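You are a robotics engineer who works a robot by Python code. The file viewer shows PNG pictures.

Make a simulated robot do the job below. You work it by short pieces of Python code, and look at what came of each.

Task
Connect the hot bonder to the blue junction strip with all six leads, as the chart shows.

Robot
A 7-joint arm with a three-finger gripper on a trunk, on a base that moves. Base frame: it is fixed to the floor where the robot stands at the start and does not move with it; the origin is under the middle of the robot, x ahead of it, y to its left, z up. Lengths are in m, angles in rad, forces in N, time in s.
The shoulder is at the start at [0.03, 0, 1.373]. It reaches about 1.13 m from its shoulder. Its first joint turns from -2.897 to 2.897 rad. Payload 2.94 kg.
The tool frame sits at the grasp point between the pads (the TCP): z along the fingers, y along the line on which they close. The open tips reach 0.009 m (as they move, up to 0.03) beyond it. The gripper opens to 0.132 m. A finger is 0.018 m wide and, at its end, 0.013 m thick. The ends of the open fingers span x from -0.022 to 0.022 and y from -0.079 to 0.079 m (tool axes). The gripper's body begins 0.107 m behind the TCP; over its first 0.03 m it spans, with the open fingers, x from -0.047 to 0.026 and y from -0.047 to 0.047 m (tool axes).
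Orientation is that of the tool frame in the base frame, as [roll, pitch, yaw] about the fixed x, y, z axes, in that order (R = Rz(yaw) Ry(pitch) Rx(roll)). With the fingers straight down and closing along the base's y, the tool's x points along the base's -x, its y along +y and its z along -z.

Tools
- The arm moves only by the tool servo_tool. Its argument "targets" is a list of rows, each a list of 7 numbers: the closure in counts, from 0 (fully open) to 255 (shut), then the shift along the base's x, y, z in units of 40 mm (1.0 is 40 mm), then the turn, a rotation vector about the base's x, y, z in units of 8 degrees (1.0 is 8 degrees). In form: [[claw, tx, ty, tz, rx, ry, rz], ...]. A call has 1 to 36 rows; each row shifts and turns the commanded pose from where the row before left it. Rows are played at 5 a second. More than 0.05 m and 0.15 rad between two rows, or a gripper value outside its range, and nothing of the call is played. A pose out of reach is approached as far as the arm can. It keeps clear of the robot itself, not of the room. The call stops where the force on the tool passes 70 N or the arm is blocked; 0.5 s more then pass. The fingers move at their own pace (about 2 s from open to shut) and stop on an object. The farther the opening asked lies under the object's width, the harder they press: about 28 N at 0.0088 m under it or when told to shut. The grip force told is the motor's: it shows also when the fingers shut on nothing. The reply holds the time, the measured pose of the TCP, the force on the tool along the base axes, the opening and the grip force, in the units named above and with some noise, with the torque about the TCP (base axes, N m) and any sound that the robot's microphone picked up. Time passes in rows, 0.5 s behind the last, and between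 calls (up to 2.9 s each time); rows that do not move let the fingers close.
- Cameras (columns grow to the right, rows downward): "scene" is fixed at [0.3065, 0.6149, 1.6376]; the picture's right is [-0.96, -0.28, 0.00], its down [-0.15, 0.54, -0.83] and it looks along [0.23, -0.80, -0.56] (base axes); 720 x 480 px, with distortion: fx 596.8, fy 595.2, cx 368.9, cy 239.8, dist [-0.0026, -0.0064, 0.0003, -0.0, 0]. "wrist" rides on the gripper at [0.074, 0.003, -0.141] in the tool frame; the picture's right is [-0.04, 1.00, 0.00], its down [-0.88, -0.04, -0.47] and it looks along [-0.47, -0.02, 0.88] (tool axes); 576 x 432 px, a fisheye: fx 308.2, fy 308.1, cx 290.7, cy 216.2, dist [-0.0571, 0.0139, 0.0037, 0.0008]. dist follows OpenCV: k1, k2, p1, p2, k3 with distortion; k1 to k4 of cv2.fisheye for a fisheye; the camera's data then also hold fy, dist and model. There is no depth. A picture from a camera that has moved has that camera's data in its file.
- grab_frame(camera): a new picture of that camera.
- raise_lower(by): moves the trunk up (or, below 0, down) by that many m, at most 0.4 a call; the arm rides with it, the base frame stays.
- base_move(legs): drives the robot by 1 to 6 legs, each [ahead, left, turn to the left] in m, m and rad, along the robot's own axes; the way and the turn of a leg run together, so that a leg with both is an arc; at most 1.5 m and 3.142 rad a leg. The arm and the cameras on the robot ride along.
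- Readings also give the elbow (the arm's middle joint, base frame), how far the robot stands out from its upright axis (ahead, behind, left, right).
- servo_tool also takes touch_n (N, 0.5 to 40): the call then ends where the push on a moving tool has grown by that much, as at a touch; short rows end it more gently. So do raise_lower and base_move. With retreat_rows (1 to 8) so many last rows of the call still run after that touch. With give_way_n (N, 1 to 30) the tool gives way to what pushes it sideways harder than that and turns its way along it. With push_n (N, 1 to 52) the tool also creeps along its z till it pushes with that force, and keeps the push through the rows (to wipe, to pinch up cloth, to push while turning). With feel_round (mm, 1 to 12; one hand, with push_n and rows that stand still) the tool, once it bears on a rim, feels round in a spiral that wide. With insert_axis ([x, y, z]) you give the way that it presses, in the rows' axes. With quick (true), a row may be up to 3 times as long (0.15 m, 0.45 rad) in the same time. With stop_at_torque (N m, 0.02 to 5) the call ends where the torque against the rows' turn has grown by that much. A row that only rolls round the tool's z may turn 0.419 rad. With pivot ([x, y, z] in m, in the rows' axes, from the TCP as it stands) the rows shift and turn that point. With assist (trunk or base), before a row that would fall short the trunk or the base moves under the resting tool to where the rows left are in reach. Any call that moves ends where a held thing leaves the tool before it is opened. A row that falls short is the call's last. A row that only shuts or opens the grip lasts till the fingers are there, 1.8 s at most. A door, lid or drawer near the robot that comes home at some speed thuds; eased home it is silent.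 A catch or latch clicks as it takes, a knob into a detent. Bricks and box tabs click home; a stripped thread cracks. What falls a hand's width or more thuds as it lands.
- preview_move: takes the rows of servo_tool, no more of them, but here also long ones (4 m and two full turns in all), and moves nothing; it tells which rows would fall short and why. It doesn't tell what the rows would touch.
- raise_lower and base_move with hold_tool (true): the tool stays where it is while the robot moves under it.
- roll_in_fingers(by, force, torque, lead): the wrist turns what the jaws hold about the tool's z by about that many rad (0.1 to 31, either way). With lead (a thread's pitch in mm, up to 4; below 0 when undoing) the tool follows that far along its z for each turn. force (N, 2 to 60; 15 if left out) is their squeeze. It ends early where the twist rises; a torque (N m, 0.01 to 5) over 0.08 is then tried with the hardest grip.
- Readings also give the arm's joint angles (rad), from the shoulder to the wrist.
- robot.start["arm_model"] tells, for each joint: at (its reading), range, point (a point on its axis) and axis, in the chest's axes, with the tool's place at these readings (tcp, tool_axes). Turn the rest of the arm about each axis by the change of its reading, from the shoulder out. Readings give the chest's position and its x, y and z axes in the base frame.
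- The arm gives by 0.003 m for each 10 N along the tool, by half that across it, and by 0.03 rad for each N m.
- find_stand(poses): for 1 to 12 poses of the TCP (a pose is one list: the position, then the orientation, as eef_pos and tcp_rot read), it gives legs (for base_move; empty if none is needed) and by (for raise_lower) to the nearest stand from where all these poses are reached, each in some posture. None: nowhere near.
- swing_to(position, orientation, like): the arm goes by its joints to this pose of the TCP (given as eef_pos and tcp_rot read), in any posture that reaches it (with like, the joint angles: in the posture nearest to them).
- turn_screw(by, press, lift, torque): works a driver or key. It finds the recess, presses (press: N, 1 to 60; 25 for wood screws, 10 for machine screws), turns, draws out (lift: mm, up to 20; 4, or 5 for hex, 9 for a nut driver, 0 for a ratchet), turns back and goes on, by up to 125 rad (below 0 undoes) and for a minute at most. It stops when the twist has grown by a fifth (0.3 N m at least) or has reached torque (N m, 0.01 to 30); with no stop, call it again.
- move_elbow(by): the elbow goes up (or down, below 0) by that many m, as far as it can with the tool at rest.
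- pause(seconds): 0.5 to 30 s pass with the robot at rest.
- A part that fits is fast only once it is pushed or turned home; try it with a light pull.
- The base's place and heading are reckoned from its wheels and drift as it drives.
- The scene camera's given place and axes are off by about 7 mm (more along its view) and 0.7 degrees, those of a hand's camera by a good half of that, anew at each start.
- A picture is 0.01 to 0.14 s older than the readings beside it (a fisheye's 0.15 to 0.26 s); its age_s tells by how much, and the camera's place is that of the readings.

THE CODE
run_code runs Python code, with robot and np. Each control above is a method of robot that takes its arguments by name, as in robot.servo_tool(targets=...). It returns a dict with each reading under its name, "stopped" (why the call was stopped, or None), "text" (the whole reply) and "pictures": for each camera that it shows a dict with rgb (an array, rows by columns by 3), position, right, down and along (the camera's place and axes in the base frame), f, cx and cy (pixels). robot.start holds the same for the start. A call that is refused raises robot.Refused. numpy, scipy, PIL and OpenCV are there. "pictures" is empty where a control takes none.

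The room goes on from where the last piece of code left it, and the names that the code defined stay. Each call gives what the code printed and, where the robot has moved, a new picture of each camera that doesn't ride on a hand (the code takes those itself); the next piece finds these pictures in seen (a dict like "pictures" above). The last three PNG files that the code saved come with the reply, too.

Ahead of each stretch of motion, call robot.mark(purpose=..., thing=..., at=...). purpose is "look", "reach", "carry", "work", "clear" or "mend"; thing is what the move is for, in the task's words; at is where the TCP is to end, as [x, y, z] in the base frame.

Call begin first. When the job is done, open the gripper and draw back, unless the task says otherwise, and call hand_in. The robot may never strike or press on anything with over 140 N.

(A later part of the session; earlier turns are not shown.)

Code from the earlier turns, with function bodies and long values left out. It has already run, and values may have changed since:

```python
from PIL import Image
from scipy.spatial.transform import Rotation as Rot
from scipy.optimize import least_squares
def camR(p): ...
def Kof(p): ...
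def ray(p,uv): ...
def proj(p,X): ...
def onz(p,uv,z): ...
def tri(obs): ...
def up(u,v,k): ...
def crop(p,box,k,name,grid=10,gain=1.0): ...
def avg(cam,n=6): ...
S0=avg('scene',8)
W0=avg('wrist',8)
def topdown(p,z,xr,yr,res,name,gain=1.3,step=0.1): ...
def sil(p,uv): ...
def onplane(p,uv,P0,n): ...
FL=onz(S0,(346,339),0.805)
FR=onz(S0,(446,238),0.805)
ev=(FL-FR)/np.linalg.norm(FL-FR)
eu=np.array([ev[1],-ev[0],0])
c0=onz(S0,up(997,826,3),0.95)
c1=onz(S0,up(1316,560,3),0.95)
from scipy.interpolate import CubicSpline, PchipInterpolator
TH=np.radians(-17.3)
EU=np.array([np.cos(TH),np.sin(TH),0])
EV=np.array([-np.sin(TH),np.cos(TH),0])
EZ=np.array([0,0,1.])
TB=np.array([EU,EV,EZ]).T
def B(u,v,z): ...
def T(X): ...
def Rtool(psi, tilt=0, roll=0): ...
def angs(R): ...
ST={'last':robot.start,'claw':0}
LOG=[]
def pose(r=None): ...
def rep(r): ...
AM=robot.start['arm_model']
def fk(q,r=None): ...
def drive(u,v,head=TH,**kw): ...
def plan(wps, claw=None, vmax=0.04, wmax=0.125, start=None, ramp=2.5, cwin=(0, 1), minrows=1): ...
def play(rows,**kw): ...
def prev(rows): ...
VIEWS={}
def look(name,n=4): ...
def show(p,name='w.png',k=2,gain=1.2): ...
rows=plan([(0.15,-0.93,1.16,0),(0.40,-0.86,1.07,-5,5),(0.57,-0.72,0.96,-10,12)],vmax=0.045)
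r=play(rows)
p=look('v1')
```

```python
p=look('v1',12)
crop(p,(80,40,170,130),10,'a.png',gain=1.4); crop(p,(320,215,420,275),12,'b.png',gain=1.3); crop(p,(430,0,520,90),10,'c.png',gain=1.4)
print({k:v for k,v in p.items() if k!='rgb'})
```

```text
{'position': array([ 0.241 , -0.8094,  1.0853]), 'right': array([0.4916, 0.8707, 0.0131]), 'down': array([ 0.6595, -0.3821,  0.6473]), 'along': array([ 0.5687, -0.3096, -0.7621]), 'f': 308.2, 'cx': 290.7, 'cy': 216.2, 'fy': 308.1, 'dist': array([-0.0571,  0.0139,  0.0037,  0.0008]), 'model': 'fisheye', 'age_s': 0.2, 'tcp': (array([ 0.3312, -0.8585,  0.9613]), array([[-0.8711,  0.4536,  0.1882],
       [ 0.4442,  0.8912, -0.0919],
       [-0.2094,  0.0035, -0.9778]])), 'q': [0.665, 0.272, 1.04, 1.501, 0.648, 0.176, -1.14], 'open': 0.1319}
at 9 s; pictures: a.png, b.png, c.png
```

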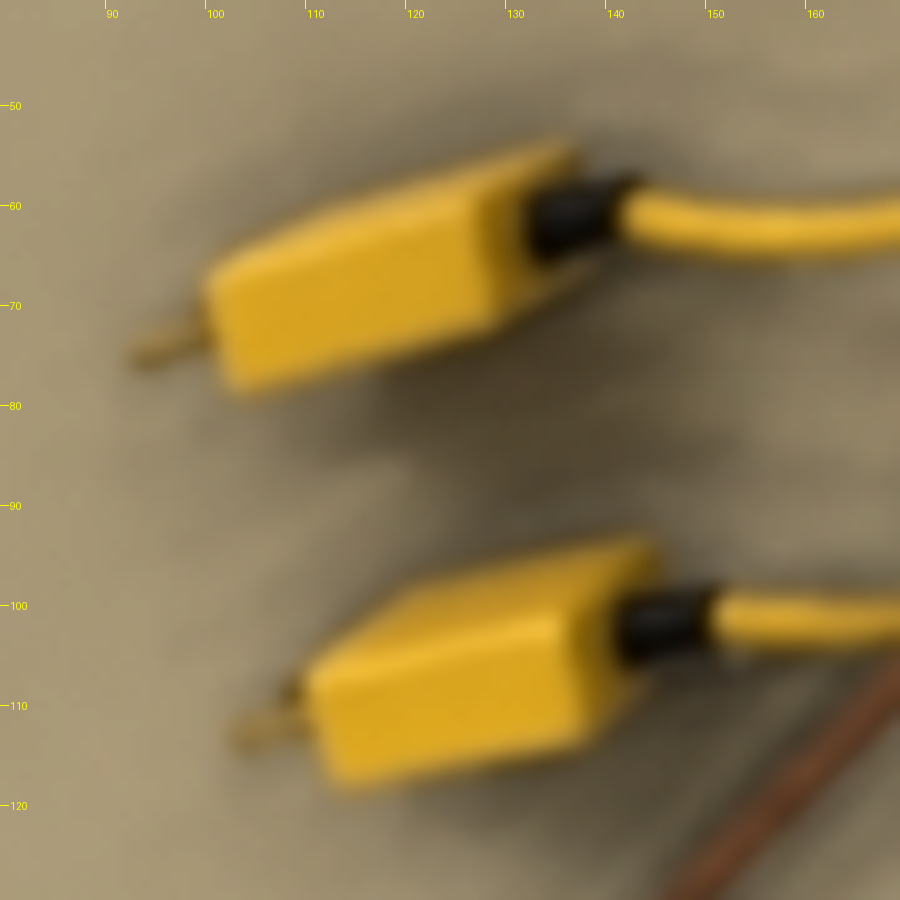

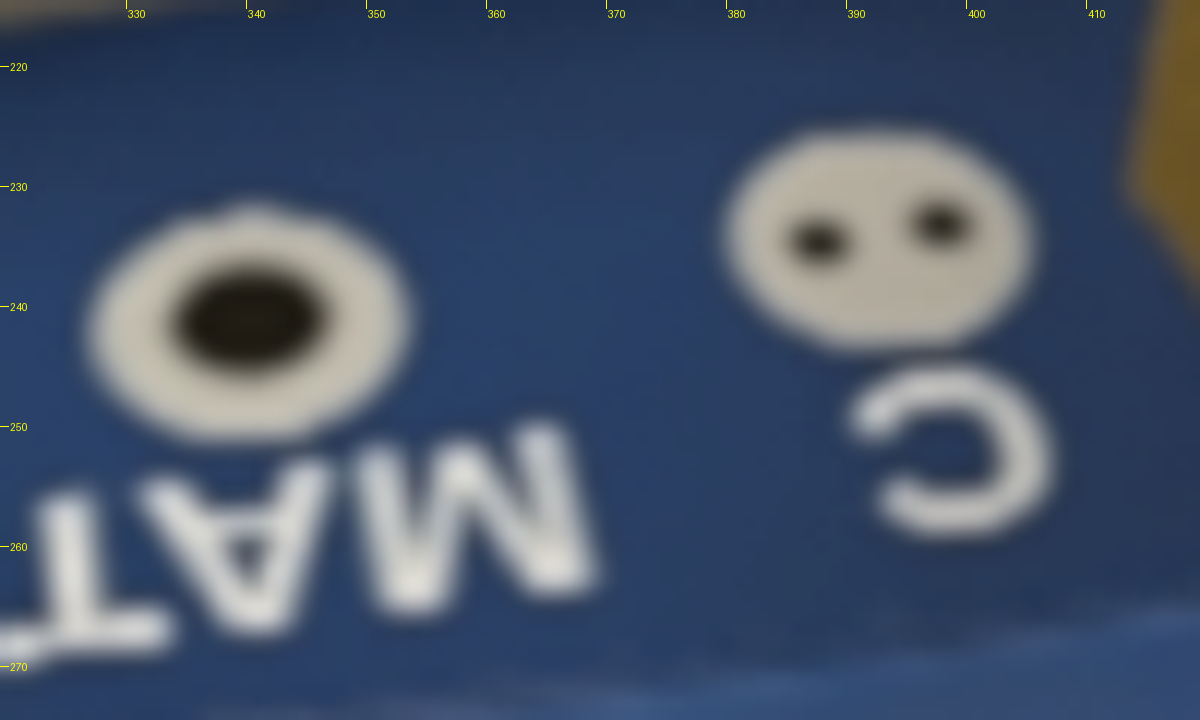

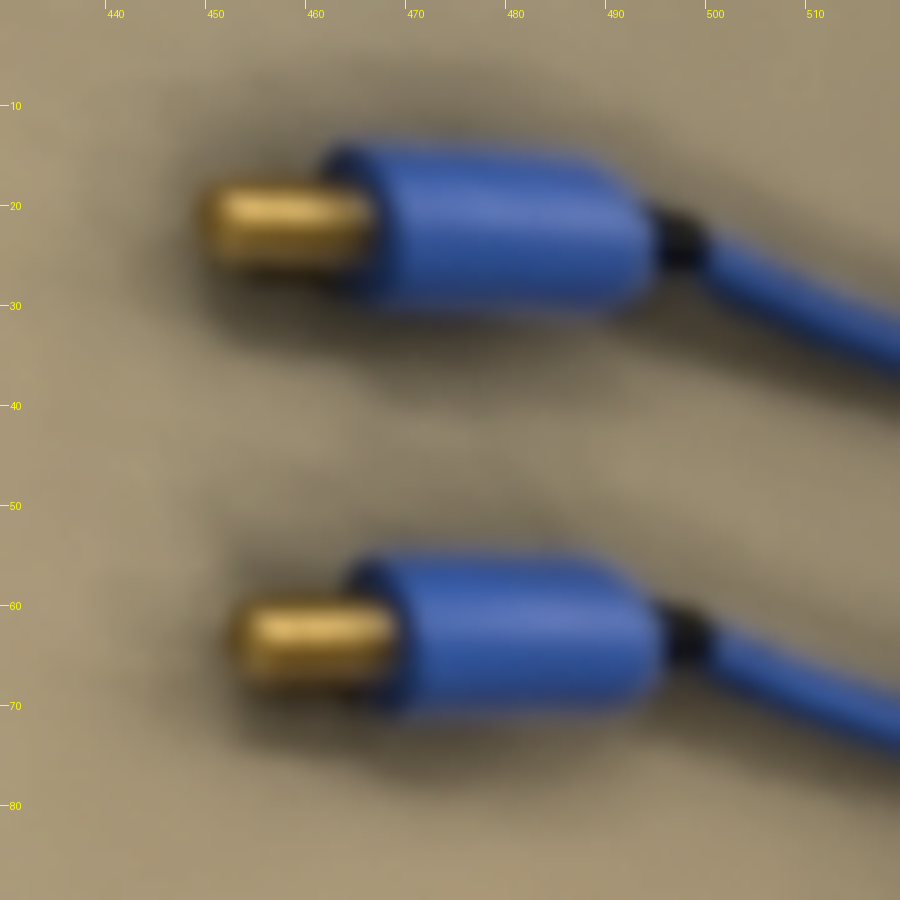

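```python
p=VIEWS['v1']
for nm,uv in [('a tip',(454,63.5)),('a front',(468.5,63)),('a rear',(493,63.5)),('b tip',(451,22)),('b front',(466,22)),('b rear',(492,23))]:
    print(nm,T(onz(p,uv,0.814)))
for nm,uv in [('F',(234.5,254)),('E',(286.5,248)),('MAT',(340.3,241)),('C',(392.8,233.9))]:
    print(nm,T(onz(p,uv,0.845)))
crop(p,(160,10,380,130),6,'a.png',gain=1.4)
```

```text
a tip [ 0.5428 -0.5519  0.814 ]
a front [ 0.5424 -0.5342  0.814 ]
a rear [ 0.5426 -0.5018  0.814 ]
b tip [ 0.4998 -0.5525  0.814 ]
b front [ 0.4992 -0.5351  0.814 ]
b rear [ 0.4983 -0.5023  0.814 ]
F [ 0.7129 -0.8169  0.845 ]
E [ 0.7159 -0.7555  0.845 ]
MAT [ 0.7188 -0.6946  0.845 ]
C [ 0.7225 -0.6335  0.845 ]
at 9 s; pictures: a.png
```

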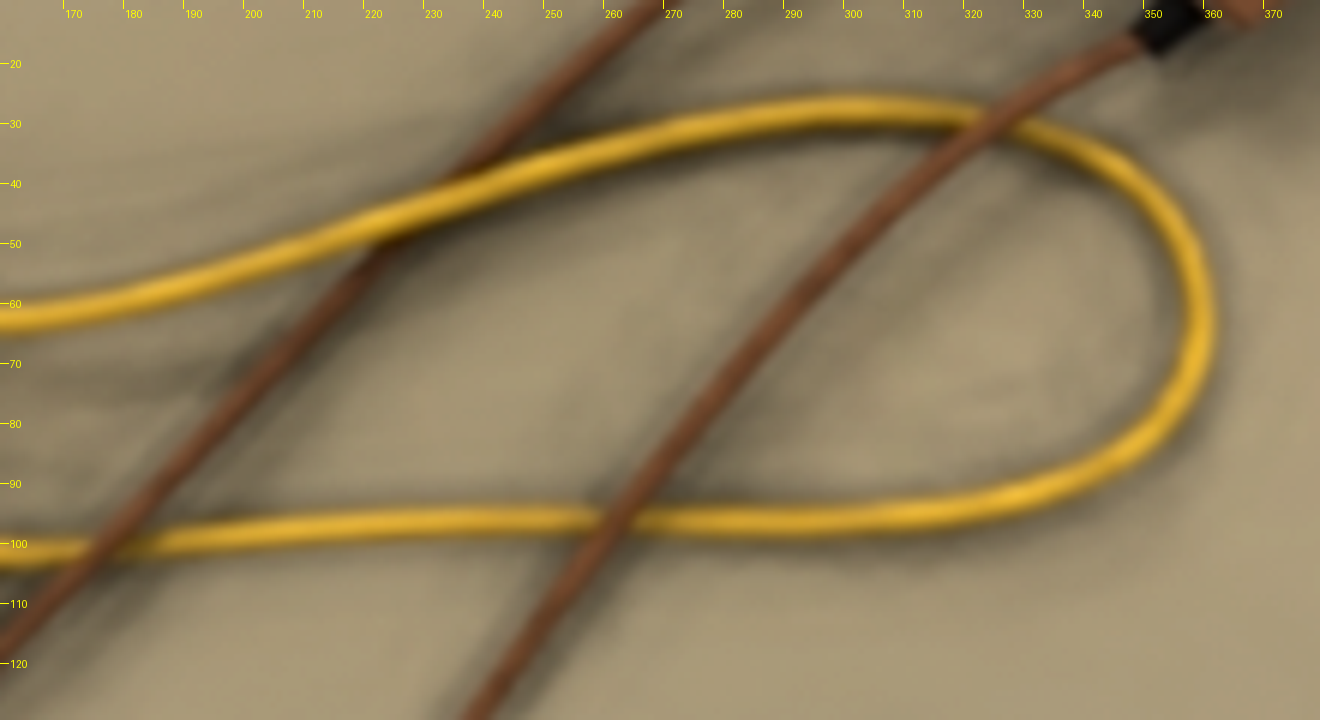

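```python
robot.mark(purpose='reach',thing='blue lead plug',at=[float(x) for x in B(0.545,-0.51,0.83)])
rows=plan([(0.548,-0.56,0.93,-70,3),(0.545,-0.512,0.895,-90,0)],claw=190,cwin=(0,0.8))
prev(rows)
r=play(rows); print(r['joint angles'])
p=look('v2',6); show(p)
```

```text
14 rows: every row is in reach
t=11.8 tcp(T) [ 0.5472 -0.5105  0.8958] ang [-90.2   0.2  -0.4] F(T) [-0.4 -0.  -0.2] tq [-0.02  0.04  0.04] open 0.0335 grip 0.0 stop None {"joints allow a turn about the tool's z of": [4.363, -6.283]}
[0.201, 0.634, 0.632, 1.88, 1.37, -0.003, -0.01]
at 12 s; pictures: scene, w.png
```

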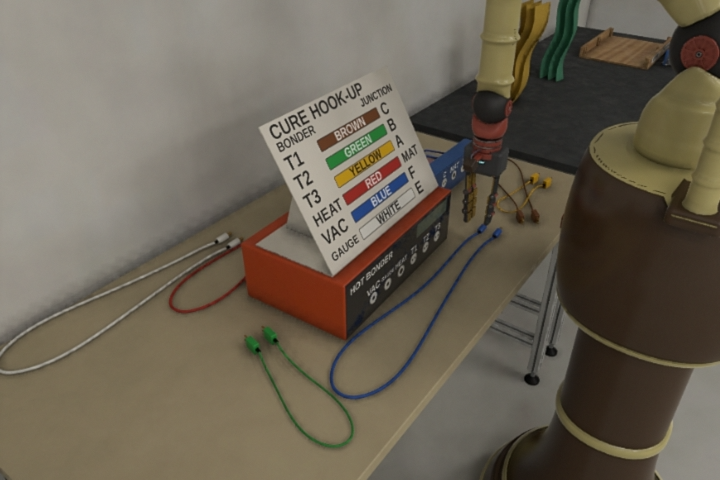

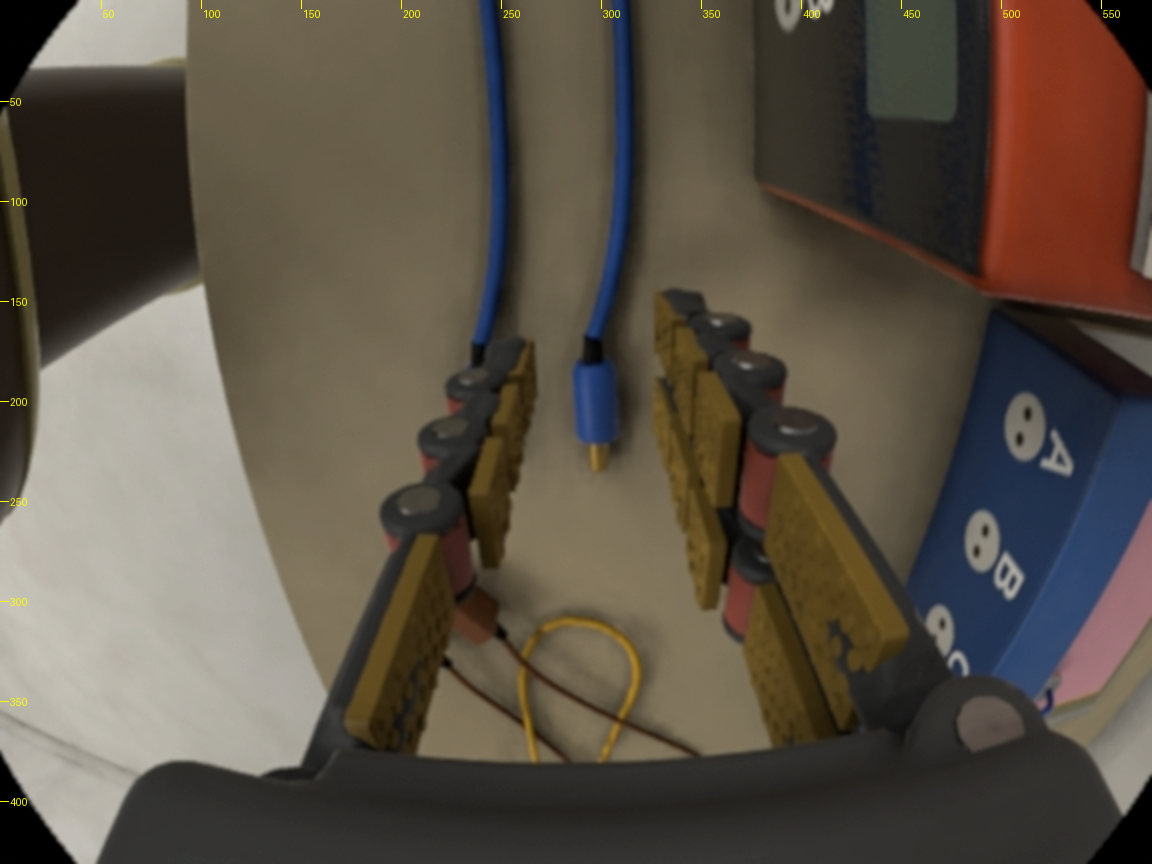

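```python
S=avg('scene',4)
I=Image.new('RGB',(1500,750)); I.paste(crop(S0,(270,50,520,300),3,None),(0,0)); I.paste(crop(S,(270,50,520,300),3,None),(750,0)); I.save('a.png')
crop(VIEWS['v2'],(230,130,370,260),8,'b.png',gain=1.7); crop(VIEWS['v2'],(440,130,576,350),5,'c.png',gain=1.4)
```

```text
at 12 s; pictures: a.png, b.png, c.png
```

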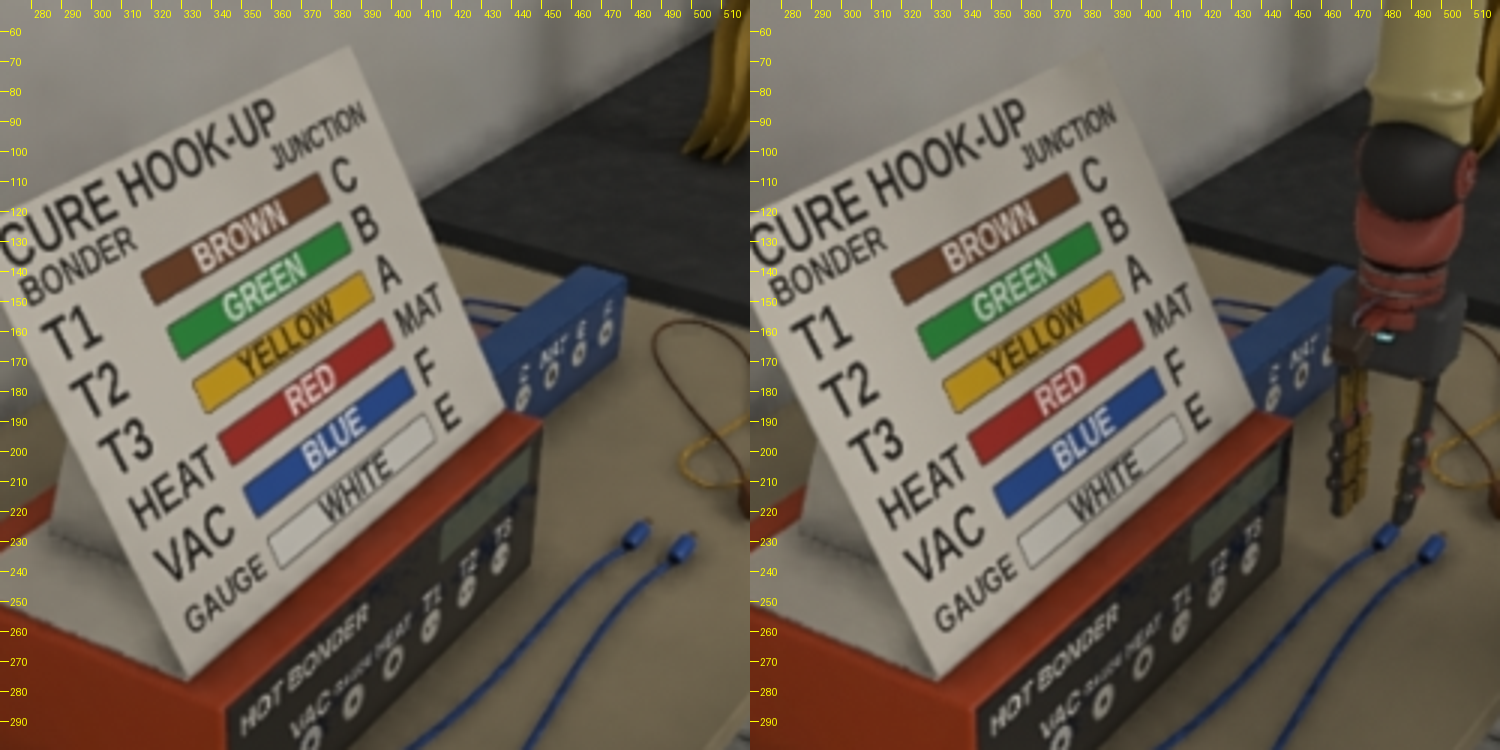

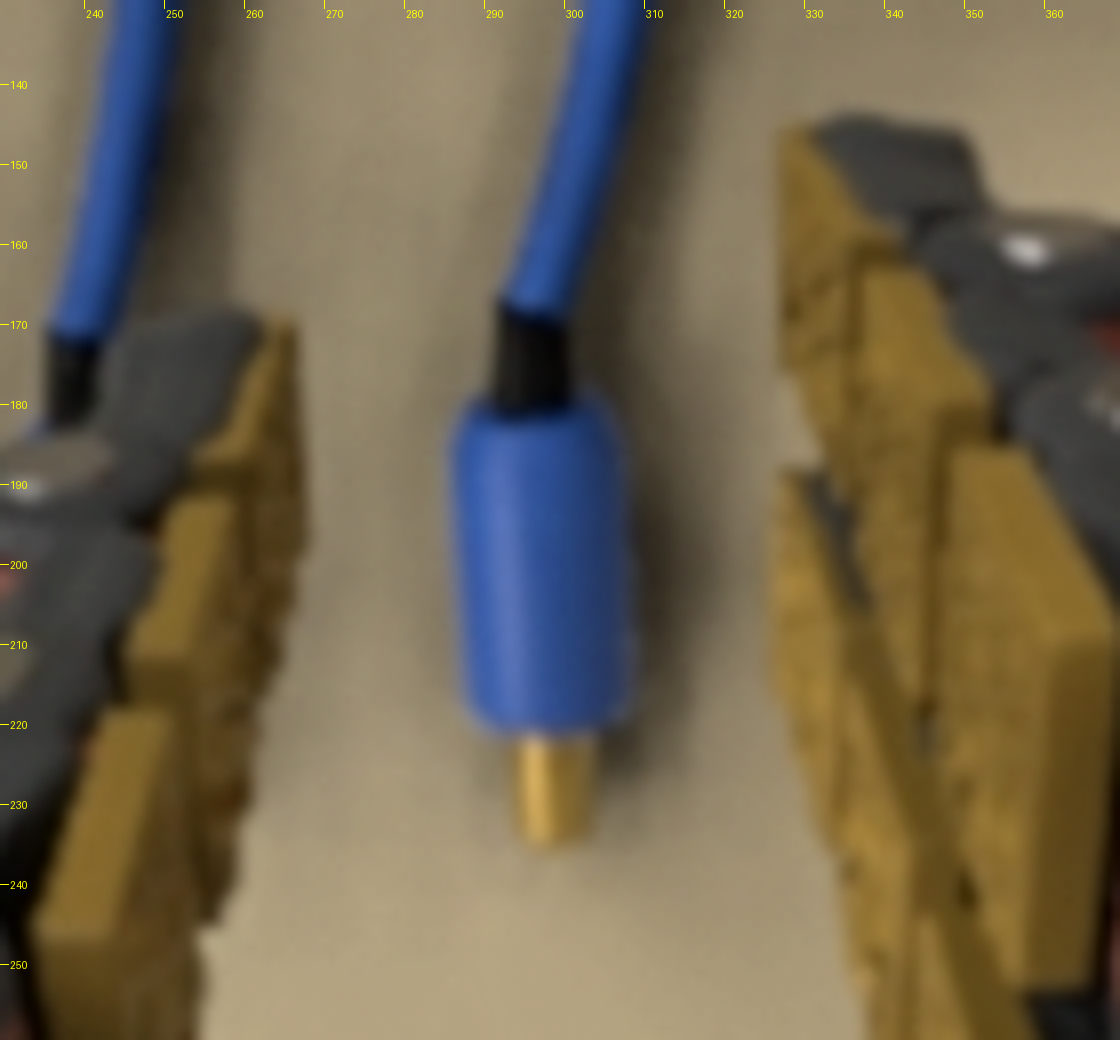

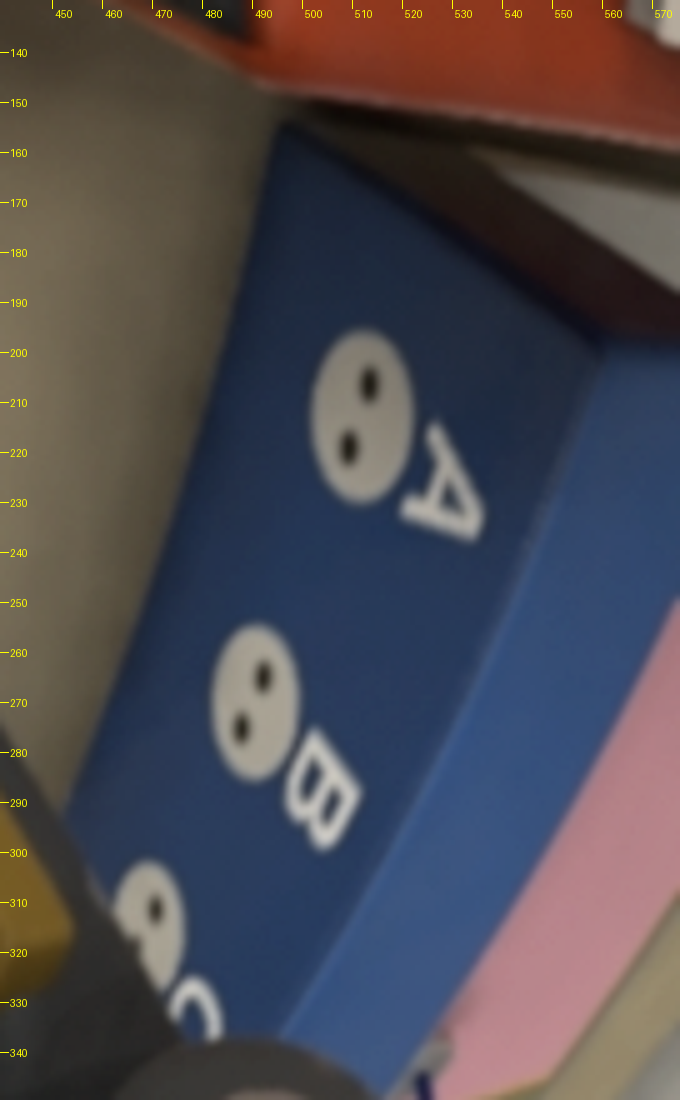

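```python
for k,p in VIEWS.items():
    P,R=p['tcp']; print(k,R.T@(p['position']-P),'\n',R.T@camR(p))
MT=np.mean([p['tcp'][1].T@(p['position']-p['tcp'][0]) for p in VIEWS.values()],0)
MR=Rot.from_matrix([p['tcp'][1].T@camR(p) for p in VIEWS.values()]).mean().as_matrix()
def camtool(d=np.zeros(6)):
    R=Rot.from_rotvec(d[3:]).as_matrix()@MR
    return dict(VIEWS['v1'],position=MT+d[:3],right=R[:,0],down=R[:,1],along=R[:,2])
ct=camtool()
for uv,x in [((266.3,169),.009),((268,198),-.009),((327,145),.022),((327.3,175),.004),((326.8,188),-.004),((325.8,215),-.022)]:
    print(uv,x,onplane(ct,uv,[x,0,0],np.array([1.,0,0])),onz(ct,uv,0.028))
v1,v2=VIEWS['v1'],VIEWS['v2']
for nm,a,b in [('C hole L',(397.8,233.1),(470.7,311.3)),('a tip',(454.5,63.5),(299,232.5)),('a boot end',(500.5,64.3),(296.3,167.5)),('b boot end',(500.3,24.5),(238.5,170.5)),('bonder corner',(529.5,114),(378.5,91.5)),('B1 boot',(349,16.5),(252.5,318.5))]:
    X,e=tri([(v1,a),(v2,b)]); print(nm,T(X),e)
crop(v1,(400,145,480,260),8,'a.png',gain=1.5); crop(v1,(130,175,200,250),10,'b.png',gain=1.5)
```

```text
v1 [ 0.0744  0.0033 -0.1427] 
 [[-0.0442 -0.8798 -0.4733]
 [ 0.999  -0.0391 -0.0206]
 [-0.0004 -0.4737  0.8807]]
v2 [ 0.0747  0.004  -0.1425] 
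 [[-0.0416 -0.8787 -0.4756]
 [ 0.9991 -0.0351 -0.0226]
 [ 0.0031 -0.4761  0.8794]]
(266.3, 169) 0.009 [ 0.009  -0.0152  0.0442] [ 0.0147 -0.0135  0.028 ]
(268, 198) -0.009 [-0.009  -0.015   0.0385] [-0.0042 -0.0139  0.028 ]
(327, 145) 0.022 [0.022  0.0246 0.0501] [0.028  0.0222 0.028 ]
(327.3, 175) 0.004 [0.004  0.0239 0.0423] [0.0095 0.0223 0.028 ]
(326.8, 188) -0.004 [-0.004   0.0233  0.0397] [0.001  0.0221 0.028 ]
(325.8, 215) -0.022 [-0.022   0.0225  0.0364] [-0.0175  0.0216  0.028 ]
C hole L [ 0.7061 -0.6335  0.8677] [array([0.5, 4.7]), array([-4.2, -2.2])]
a tip [ 0.5449 -0.5613  0.8305] [array([-0.7,  6.5]), array([-8. , -1.9])]
a boot end [ 0.5447 -0.5066  0.8325] [array([-1.,  6.]), array([-9. , -1.9])]
b boot end [ 0.5032 -0.5072  0.832 ] [array([-1.5,  5.7]), array([-8.6, -1.3])]
bonder corner [ 0.603  -0.4527  0.8304] [array([-0.5,  5.4]), array([-8.9, -2.3])]
B1 boot [ 0.496  -0.6567  0.8347] [array([-0.6,  8. ]), array([-7.1, -1.4])]
at 12 s; pictures: a.png, b.png
```

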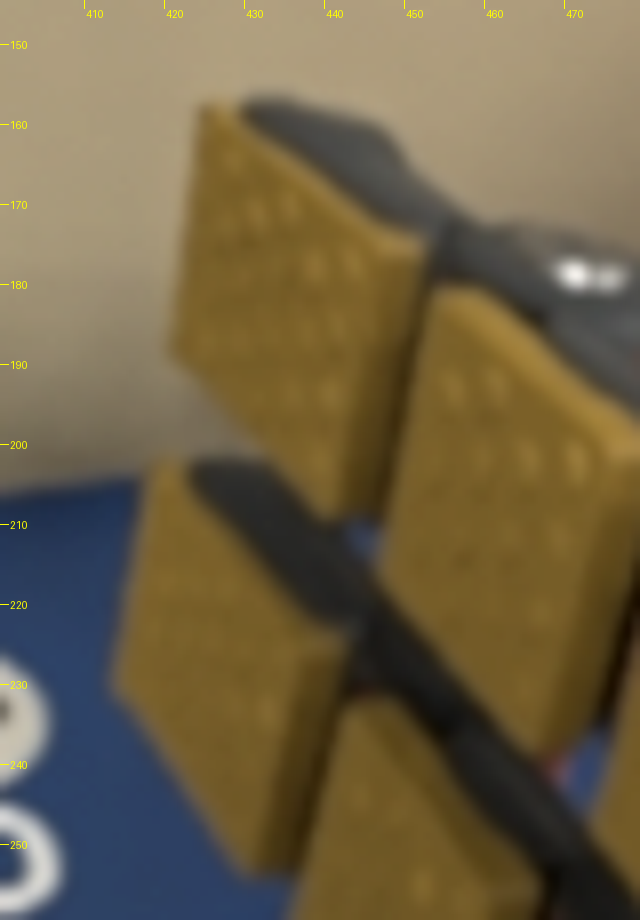

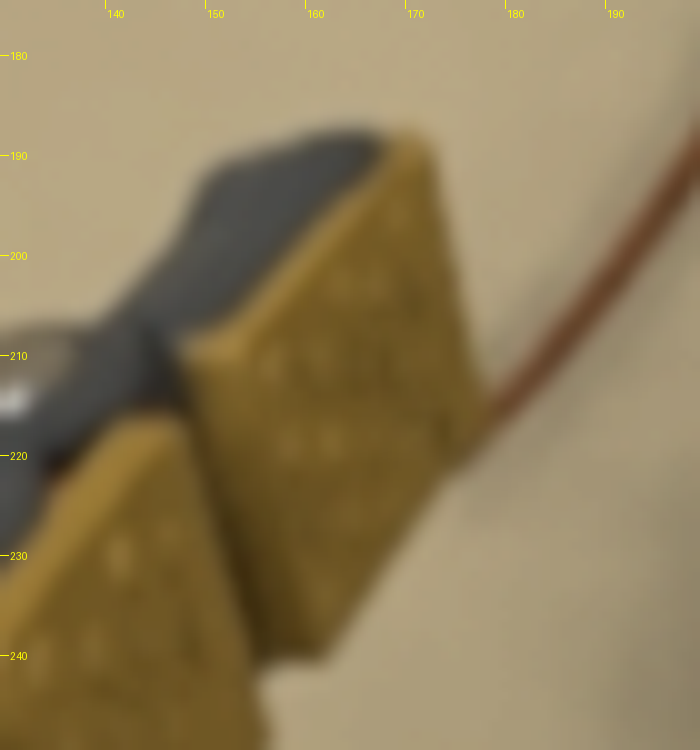

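```python
MT=np.array([0.0745,0.0035,-0.1422])
def toolpose(p):
    # tool pose of a view: mean of the camera readings, carried back by the nominal mount
    R=camR(p)@MR.T; return p['position']-R@MT,R
def cam(p,d=None,e=np.zeros(6)):
    d=HE if d is None else d
    P,R=toolpose(p); R=Rot.from_rotvec(e[3:]).as_matrix()@R; P=P+e[:3]
    Rc=R@Rot.from_rotvec(d[3:]).as_matrix()@MR
    return dict(p,position=P+R@(MT+d[:3]),right=Rc[:,0],down=Rc[:,1],along=Rc[:,2])
FING=[((266.3,169),.009,-1,0),((268,198),-.009,-1,0),((327,145),.022,1,0),((327.3,175),.004,1,0),((326.8,188),-.004,1,0),((325.8,215),-.022,1,0),
      ((172.5,187.7),.009,-1,1),((178.8,216.5),-.009,-1,1),((424.3,157.3),.022,1,1),((420.3,189),.004,1,1),((418,202),-.004,1,1),((413,230),-.022,1,1)]
OBS={'C_L':{'v1':(397.8,233.1),'v2':(470.7,311.3)},'a_tip':{'v1':(454.5,63.5),'v2':(299,232.5)},'a_boot':{'v1':(500.5,64.3),'v2':(296.3,167.5)},'b_boot':{'v1':(500.3,24.5),'v2':(238.5,170.5)},'bcorner':{'v1':(529.5,114),'v2':(378.5,91.5)},'B1boot':{'v1':(349,16.5),'v2':(252.5,318.5)}}
SIG={'C_L':0.4}
def BA(verbose=True):
    names=[n for n in OBS if len(OBS[n])>1]; vs=sorted({v for n in names for v in OBS[n]})
    X0=np.array([tri([(VIEWS[v],uv) for v,uv in OBS[n].items()])[0] for n in names])
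    def res(x,pr=False):
        d=x[:6]; zt=x[6:8]; oo=x[8:10]; E=x[10:10+6*len(vs)].reshape(-1,6); X=x[10+6*len(vs):].reshape(-1,3)
        ct=camtool(d); o=[d[:3]/0.004,d[3:]/0.008,[(zt[0]-0.028)/0.004,(zt[1]-0.009)/0.002,(oo[0]-0.0335)/0.001,(oo[1]-0.132)/0.002],(E/np.array([.0003]*3+[.001]*3)).ravel()]
        for uv,xx,sg,k in FING:
            e=proj(ct,[xx,sg*oo[k]/2,zt[k]])-uv; o.append(e/0.8)
            if pr: print('f',np.round(e,1),end=' ')
        C={v:cam(VIEWS[v],d,E[i]) for i,v in enumerate(vs)}
        for n,Xi in zip(names,X):
            es=[proj(C[v],Xi)-uv for v,uv in OBS[n].items()]; o+= [e/SIG.get(n,1.0) for e in es]
            if pr: print('\n',n,T(Xi),np.round(es,1).tolist(),end='')
        return np.concatenate(o)
    s=least_squares(res,np.r_[np.zeros(6),0.028,0.009,0.0335,0.132,np.zeros(6*len(vs)),X0.ravel()],x_scale=0.001)
    if verbose: res(s.x,True); print('\nHE',s.x[:10],'sd',np.sqrt(np.diag(np.linalg.inv(s.jac.T@s.jac)))[:10],'cost',s.cost)
    return s.x[:6],dict(zip(names,s.x[10+6*len(vs):].reshape(-1,3)))
HE,PTS=BA()
```

```text
f [-0.1 -0.1] f [ 0.4 -0.4] f [-0.1 -0. ] f [-0.5  0.3] f [-0.1  0.1] f [0.5 0.3] f [ 0.1 -0. ] f [0.2 0.5] f [-0.2 -0.2] f [-0.2 -0.3] f [ 0.1 -0. ] f [ 0.3 -0.1] 
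 C_L [ 0.7058 -0.641   0.8647] [[-0.0, -0.1], [0.1, 0.1]]
 a_tip [ 0.5466 -0.5696  0.8277] [[-0.1, 0.2], [-0.2, -0.0]]
 a_boot [ 0.5464 -0.5155  0.8291] [[-0.1, 0.1], [-0.1, -0.0]]
 b_boot [ 0.5057 -0.5159  0.8292] [[0.0, -0.0], [0.0, 0.0]]
 bcorner [ 0.604  -0.4621  0.8249] [[0.0, -0.0], [0.0, 0.0]]
 B1boot [ 0.4988 -0.663   0.8334] [[-0.1, 0.9], [-1.0, -0.2]]
HE [-0.0064 -0.0029  0.0075  0.0088 -0.0102 -0.0039  0.0283  0.0078  0.0342  0.1329] sd [0.001  0.001  0.0017 0.0054 0.006  0.0029 0.0018 0.0016 0.0004 0.001 ] cost 7.795113552184181
at 12 s; pictures: none, as the robot has not moved
```

```python
c2=cam(v2); c1=cam(v1)
def cylpts(front,dirv,r,s0,s1,n=24):
    d=np.array(dirv,float); d/=np.linalg.norm(d); a=np.cross(d,EZ); a/=np.linalg.norm(a); b=np.cross(a,d)
    t=np.linspace(0,2*np.pi,n)[:,None]; ring=r*(np.cos(t)*a+np.sin(t)*b)
    return [front+s0*d+ring,front+s1*d+ring]
def overlay(c,curves,box,k,name,gain=1.5,col=(255,0,255)):
    from PIL import ImageDraw
    I=crop(c,box,k,None,gain=gain); D=ImageDraw.Draw(I)
    for cu in curves:
        uv=(np.atleast_2d(proj(c,cu))-np.array(box[:2])+.5)*k
        if len(uv)>1: D.line([tuple(x) for x in uv],fill=col)
        else: D.ellipse([uv[0,0]-2,uv[0,1]-2,uv[0,0]+2,uv[0,1]+2],fill=col)
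    if name: I.save(name)
    return I
def roundplug(f,d,R=0.008,L=0.032,r=0.0035,l=0.016):
    return cylpts(f,d,R,0,-L)+cylpts(f,d,r,0,l)+cylpts(f,d,0.0035,-L,-L-0.010)
a=onz(c2,(296.3,180),0.8285); b=onz(c2,(298.7,228),0.8285); print(T(a),T(b),np.degrees(np.arctan2(*T(b-a)[1::-1])))
f=B(0.5466,-0.5555,0.8285); d=B(0,-1,0)
overlay(c2,roundplug(f,d),(265,150,335,250),9,'a.png'); overlay(c1,roundplug(f,d),(440,40,520,90),10,'b.png')
```

```text
[ 0.5462 -0.5253  0.8285] [ 0.5468 -0.5651  0.8285] -89.25136739184649
at 12 s; pictures: a.png, b.png
```

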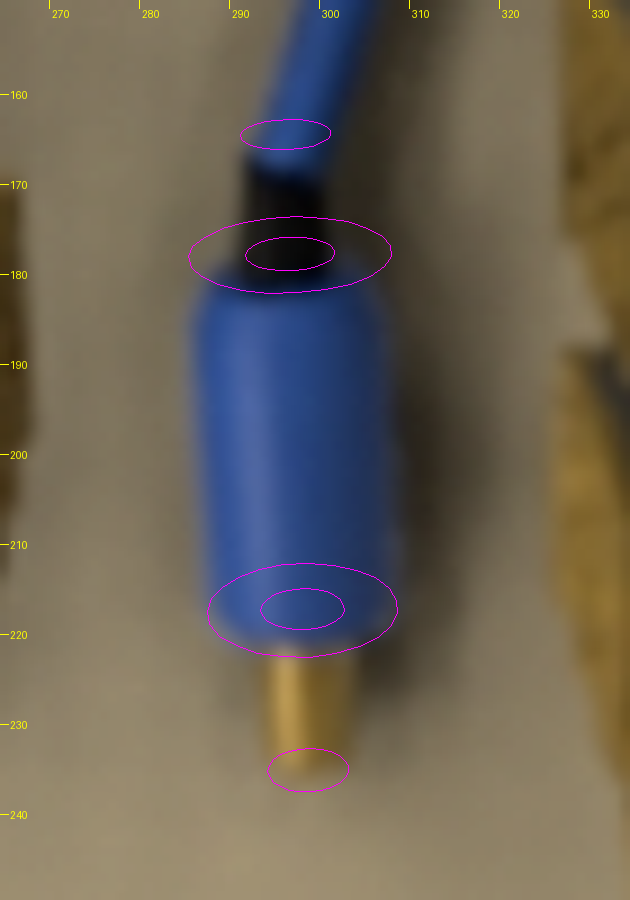

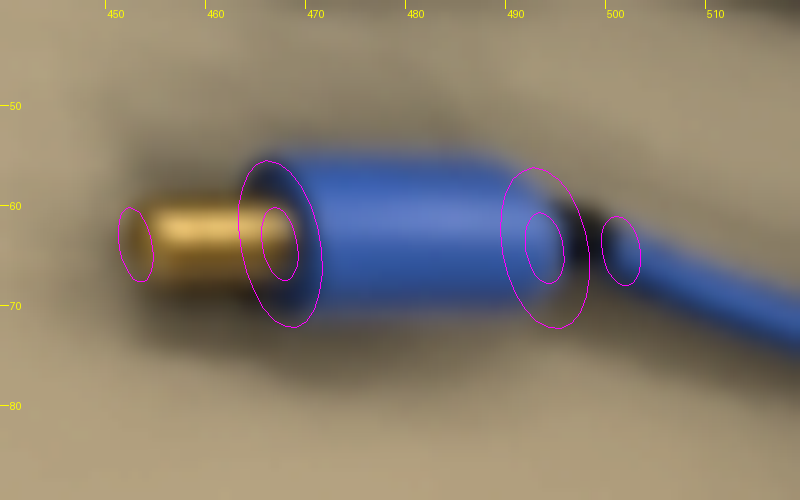

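```python
L=[robot.grab_frame(camera='wrist') for _ in range(6)]
print([l['text'] for l in L[:2]])
print(np.array([T(l['pictures']['wrist']['position']) for l in L])); print(np.array([l['pictures']['wrist']['along'] for l in L]))
P,R=pose(robot.start); print(R.T@(W0['position']-P), R.T@camR(W0))
P,R=pose(LOG[0]); 
pts,Rf=fk(ST['last']['joint angles']); print(T(pts[-1]),angs(Rf)); print(ST['last']['text'])
```

```text
['taken', 'taken']
[[ 0.5523 -0.4353  1.038 ]
 [ 0.5523 -0.4353  1.038 ]
 [ 0.5523 -0.4353  1.038 ]
 [ 0.5523 -0.4353  1.038 ]
 [ 0.5523 -0.4353  1.038 ]
 [ 0.5523 -0.4353  1.038 ]]
[[-0.171  -0.4475 -0.8778]
 [-0.171  -0.4475 -0.8778]
 [-0.171  -0.4475 -0.8778]
 [-0.171  -0.4475 -0.8778]
 [-0.171  -0.4475 -0.8778]
 [-0.171  -0.4475 -0.8778]]
[ 0.0734  0.0039 -0.1409] [[-0.0435 -0.879  -0.4749]
 [ 0.9991 -0.0375 -0.0221]
 [ 0.0016 -0.4754  0.8798]]
[ 0.5471 -0.507   0.8968] [-90.1661   0.2384  -0.6074]
clock: 11.8
eef_pos: [0.3706, -0.6501, 0.8958]
tcp_rot: [-3.135, 0.003, 1.265]
wrist_force: [-0.4, 0.1, -0.2]
torque: [-0.01, 0.05, 0.04]
opening: 0.0335
finger_force: 0.0
joint angles: [0.201, 0.634, 0.632, 1.88, 1.37, -0.003, -0.01]
elbow: [0.3326, -0.6272, 1.5815]
joints allow a turn about the tool's z of: [4.363, -6.283]
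trunk travel left (down, up): [-0.437, 0.103]
robot x, y, heading: [-0.0029, -0.442, -0.317]
stands out: [0.494, 0.279, 0.27, 0.27]
chest position: [-0.0015, -0.4432, 1.3715]
chest axes: [[0.9509, -0.3096, -0.0048], [0.3096, 0.9509, 0.0], [0.0045, -0.0015, 1.0]]
at 12 s; pictures: none, as the robot has not moved
```

```python
MT=np.array([0.0738,0.0034,-0.141])
MR=Rot.from_matrix([p['tcp'][1].T@camR(p) for p in VIEWS.values()]+[pose(robot.start)[1].T@camR(W0)]*2).mean().as_matrix()
HE,PTS=BA()
_pose=pose
def pose(r=None):
    if r is not None: return _pose(r)
    return toolpose(robot.grab_frame(camera='wrist')['pictures']['wrist'])
def now():
    P,R=pose(); print('now',T(P),np.round(angs(R),2)); return P,R
now()
c2=cam(v2); ZT=0.8212
f=onz(c2,(298.1,216.9),ZT+0.008); print('front',T(f))
fT=T(f); back=0.0245+0.0245*np.tan(np.radians(6))
g=(fT[0],fT[1]+back,ZT+0.0326); print(g)
rows=plan([(g[0],g[1],ZT+0.045,-89.5,6),(g[0],g[1],ZT+0.037,-89.5,6)],claw=196,vmax=0.02)
r=play(rows); now()
p=look('v3'); crop(p,(230,100,370,260),7,'a.png',gain=1.7)
```

```text
f [-0.1 -0.1] f [ 0.4 -0.3] f [-0.1 -0.1] f [-0.5  0.2] f [-0.1  0.1] f [0.5 0.3] f [0.1 0. ] f [0.2 0.6] f [-0.2 -0.3] f [-0.2 -0.4] f [ 0.1 -0. ] f [ 0.4 -0. ] 
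 C_L [ 0.706  -0.641   0.8646] [[-0.0, -0.0], [0.0, 0.0]]
 a_tip [ 0.5466 -0.5695  0.8276] [[-0.1, 0.3], [-0.2, -0.1]]
 a_boot [ 0.5464 -0.5153  0.8288] [[-0.1, 0.2], [-0.1, -0.0]]
 b_boot [ 0.5056 -0.5157  0.829 ] [[0.0, -0.1], [0.0, 0.0]]
 bcorner [ 0.6042 -0.4618  0.8244] [[0.0, -0.0], [0.0, 0.0]]
 B1boot [ 0.4985 -0.6629  0.8337] [[-0.1, 1.0], [-1.1, -0.2]]
HE [-0.0056 -0.0023  0.0073  0.0108 -0.0119 -0.0029  0.0285  0.0082  0.0341  0.1326] sd [0.001  0.001  0.0017 0.0053 0.006  0.0029 0.0018 0.0016 0.0004 0.001 ] cost 7.989189073107277
now [ 0.5476 -0.5097  0.8973] [-90.13   0.23  -0.48]
front [ 0.5466 -0.5547  0.8292]
(np.float64(0.5466189016462483), np.float64(-0.5276305222791406), 0.8538)
t=13.9 tcp(T) [ 0.544  -0.5296  0.8556] ang [-89.6   5.9   0. ] F(T) [0.2 0.7 0.4] tq [ 0.01 -0.02 -0.02] open 0.0311 grip 0.0 stop None {"joints allow a turn about the tool's z of": [4.363, -3.84]}
now [ 0.5441 -0.5304  0.8568] [-89.68   5.86   0.18]
at 14 s; pictures: scene, a.png
```

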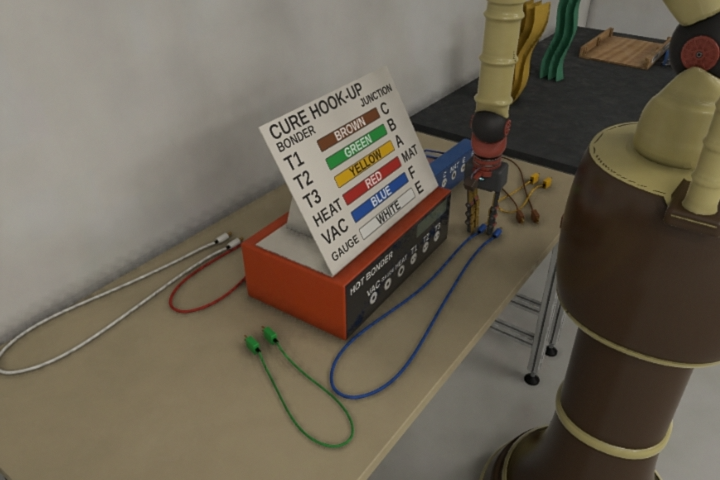

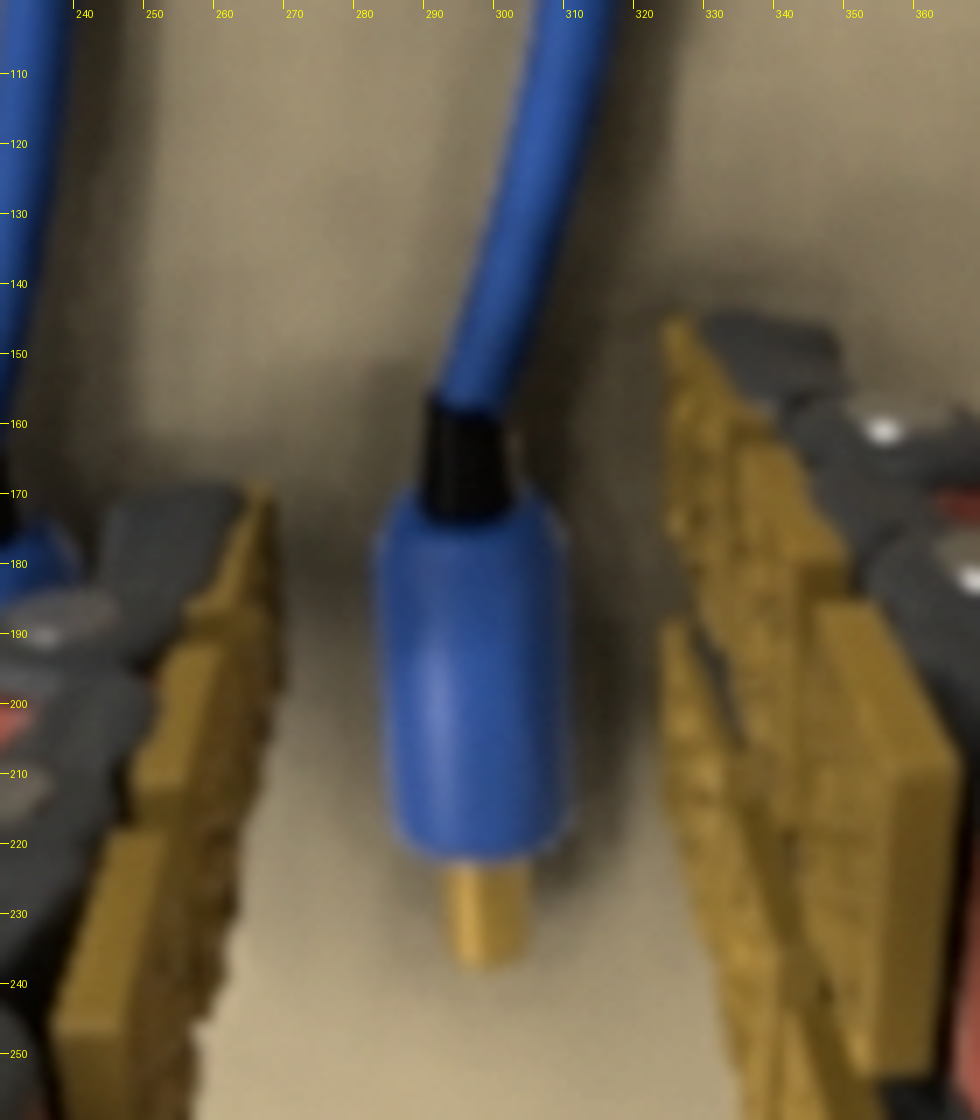

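```python
def roundplug(f,d,R=0.008,L=0.030,r=0.0038,l=0.015):
    return cylpts(f,d,R,0,-L)+cylpts(f,d,r,0,l)+cylpts(f,d,0.0035,-L,-L-0.010)
c3=cam(VIEWS['v3']); 
f=B(0.5466,-0.5547,0.8288); d=B(0,-1,0)
overlay(c3,roundplug(f,d),(265,140,335,250),9,'a.png')
OBS['a_boot']['v3']=(296.2,156); OBS['a_tip']['v3']=(299.3,235)
show(VIEWS['v3'],gain=1.5)
HE,PTS=BA()
```

```text
f [-0.2 -0.1] f [ 0.4 -0.4] f [-0.2  0. ] f [-0.5  0.3] f [-0.1  0.1] f [0.5 0.2] f [0.1 0. ] f [0.2 0.4] f [-0.2 -0.2] f [-0.2 -0.3] f [ 0.1 -0. ] f [ 0.4 -0.1] 
 C_L [ 0.7057 -0.6411  0.8654] [[-0.0, -0.0], [0.0, 0.0]]
 a_tip [ 0.5456 -0.5701  0.8296] [[0.1, 0.0], [-1.0, 1.1], [0.8, -0.9]]
 a_boot [ 0.5453 -0.5157  0.8301] [[0.1, -0.4], [-1.3, 0.6], [1.2, -0.4]]
 b_boot [ 0.5051 -0.5158  0.8298] [[0.1, -0.1], [0.1, 0.0]]
 bcorner [ 0.6041 -0.4619  0.8248] [[-0.0, 0.1], [-0.0, -0.0]]
 B1boot [ 0.498  -0.663   0.8351] [[-0.1, 1.0], [-1.1, -0.2]]
HE [-0.0052 -0.0018  0.006   0.0137 -0.0122 -0.0022  0.0279  0.0075  0.0342  0.1331] sd [0.001  0.001  0.0017 0.0051 0.0054 0.0028 0.0017 0.0016 0.0004 0.001 ] cost 13.284666144998104
at 14 s; pictures: a.png, w.png
```

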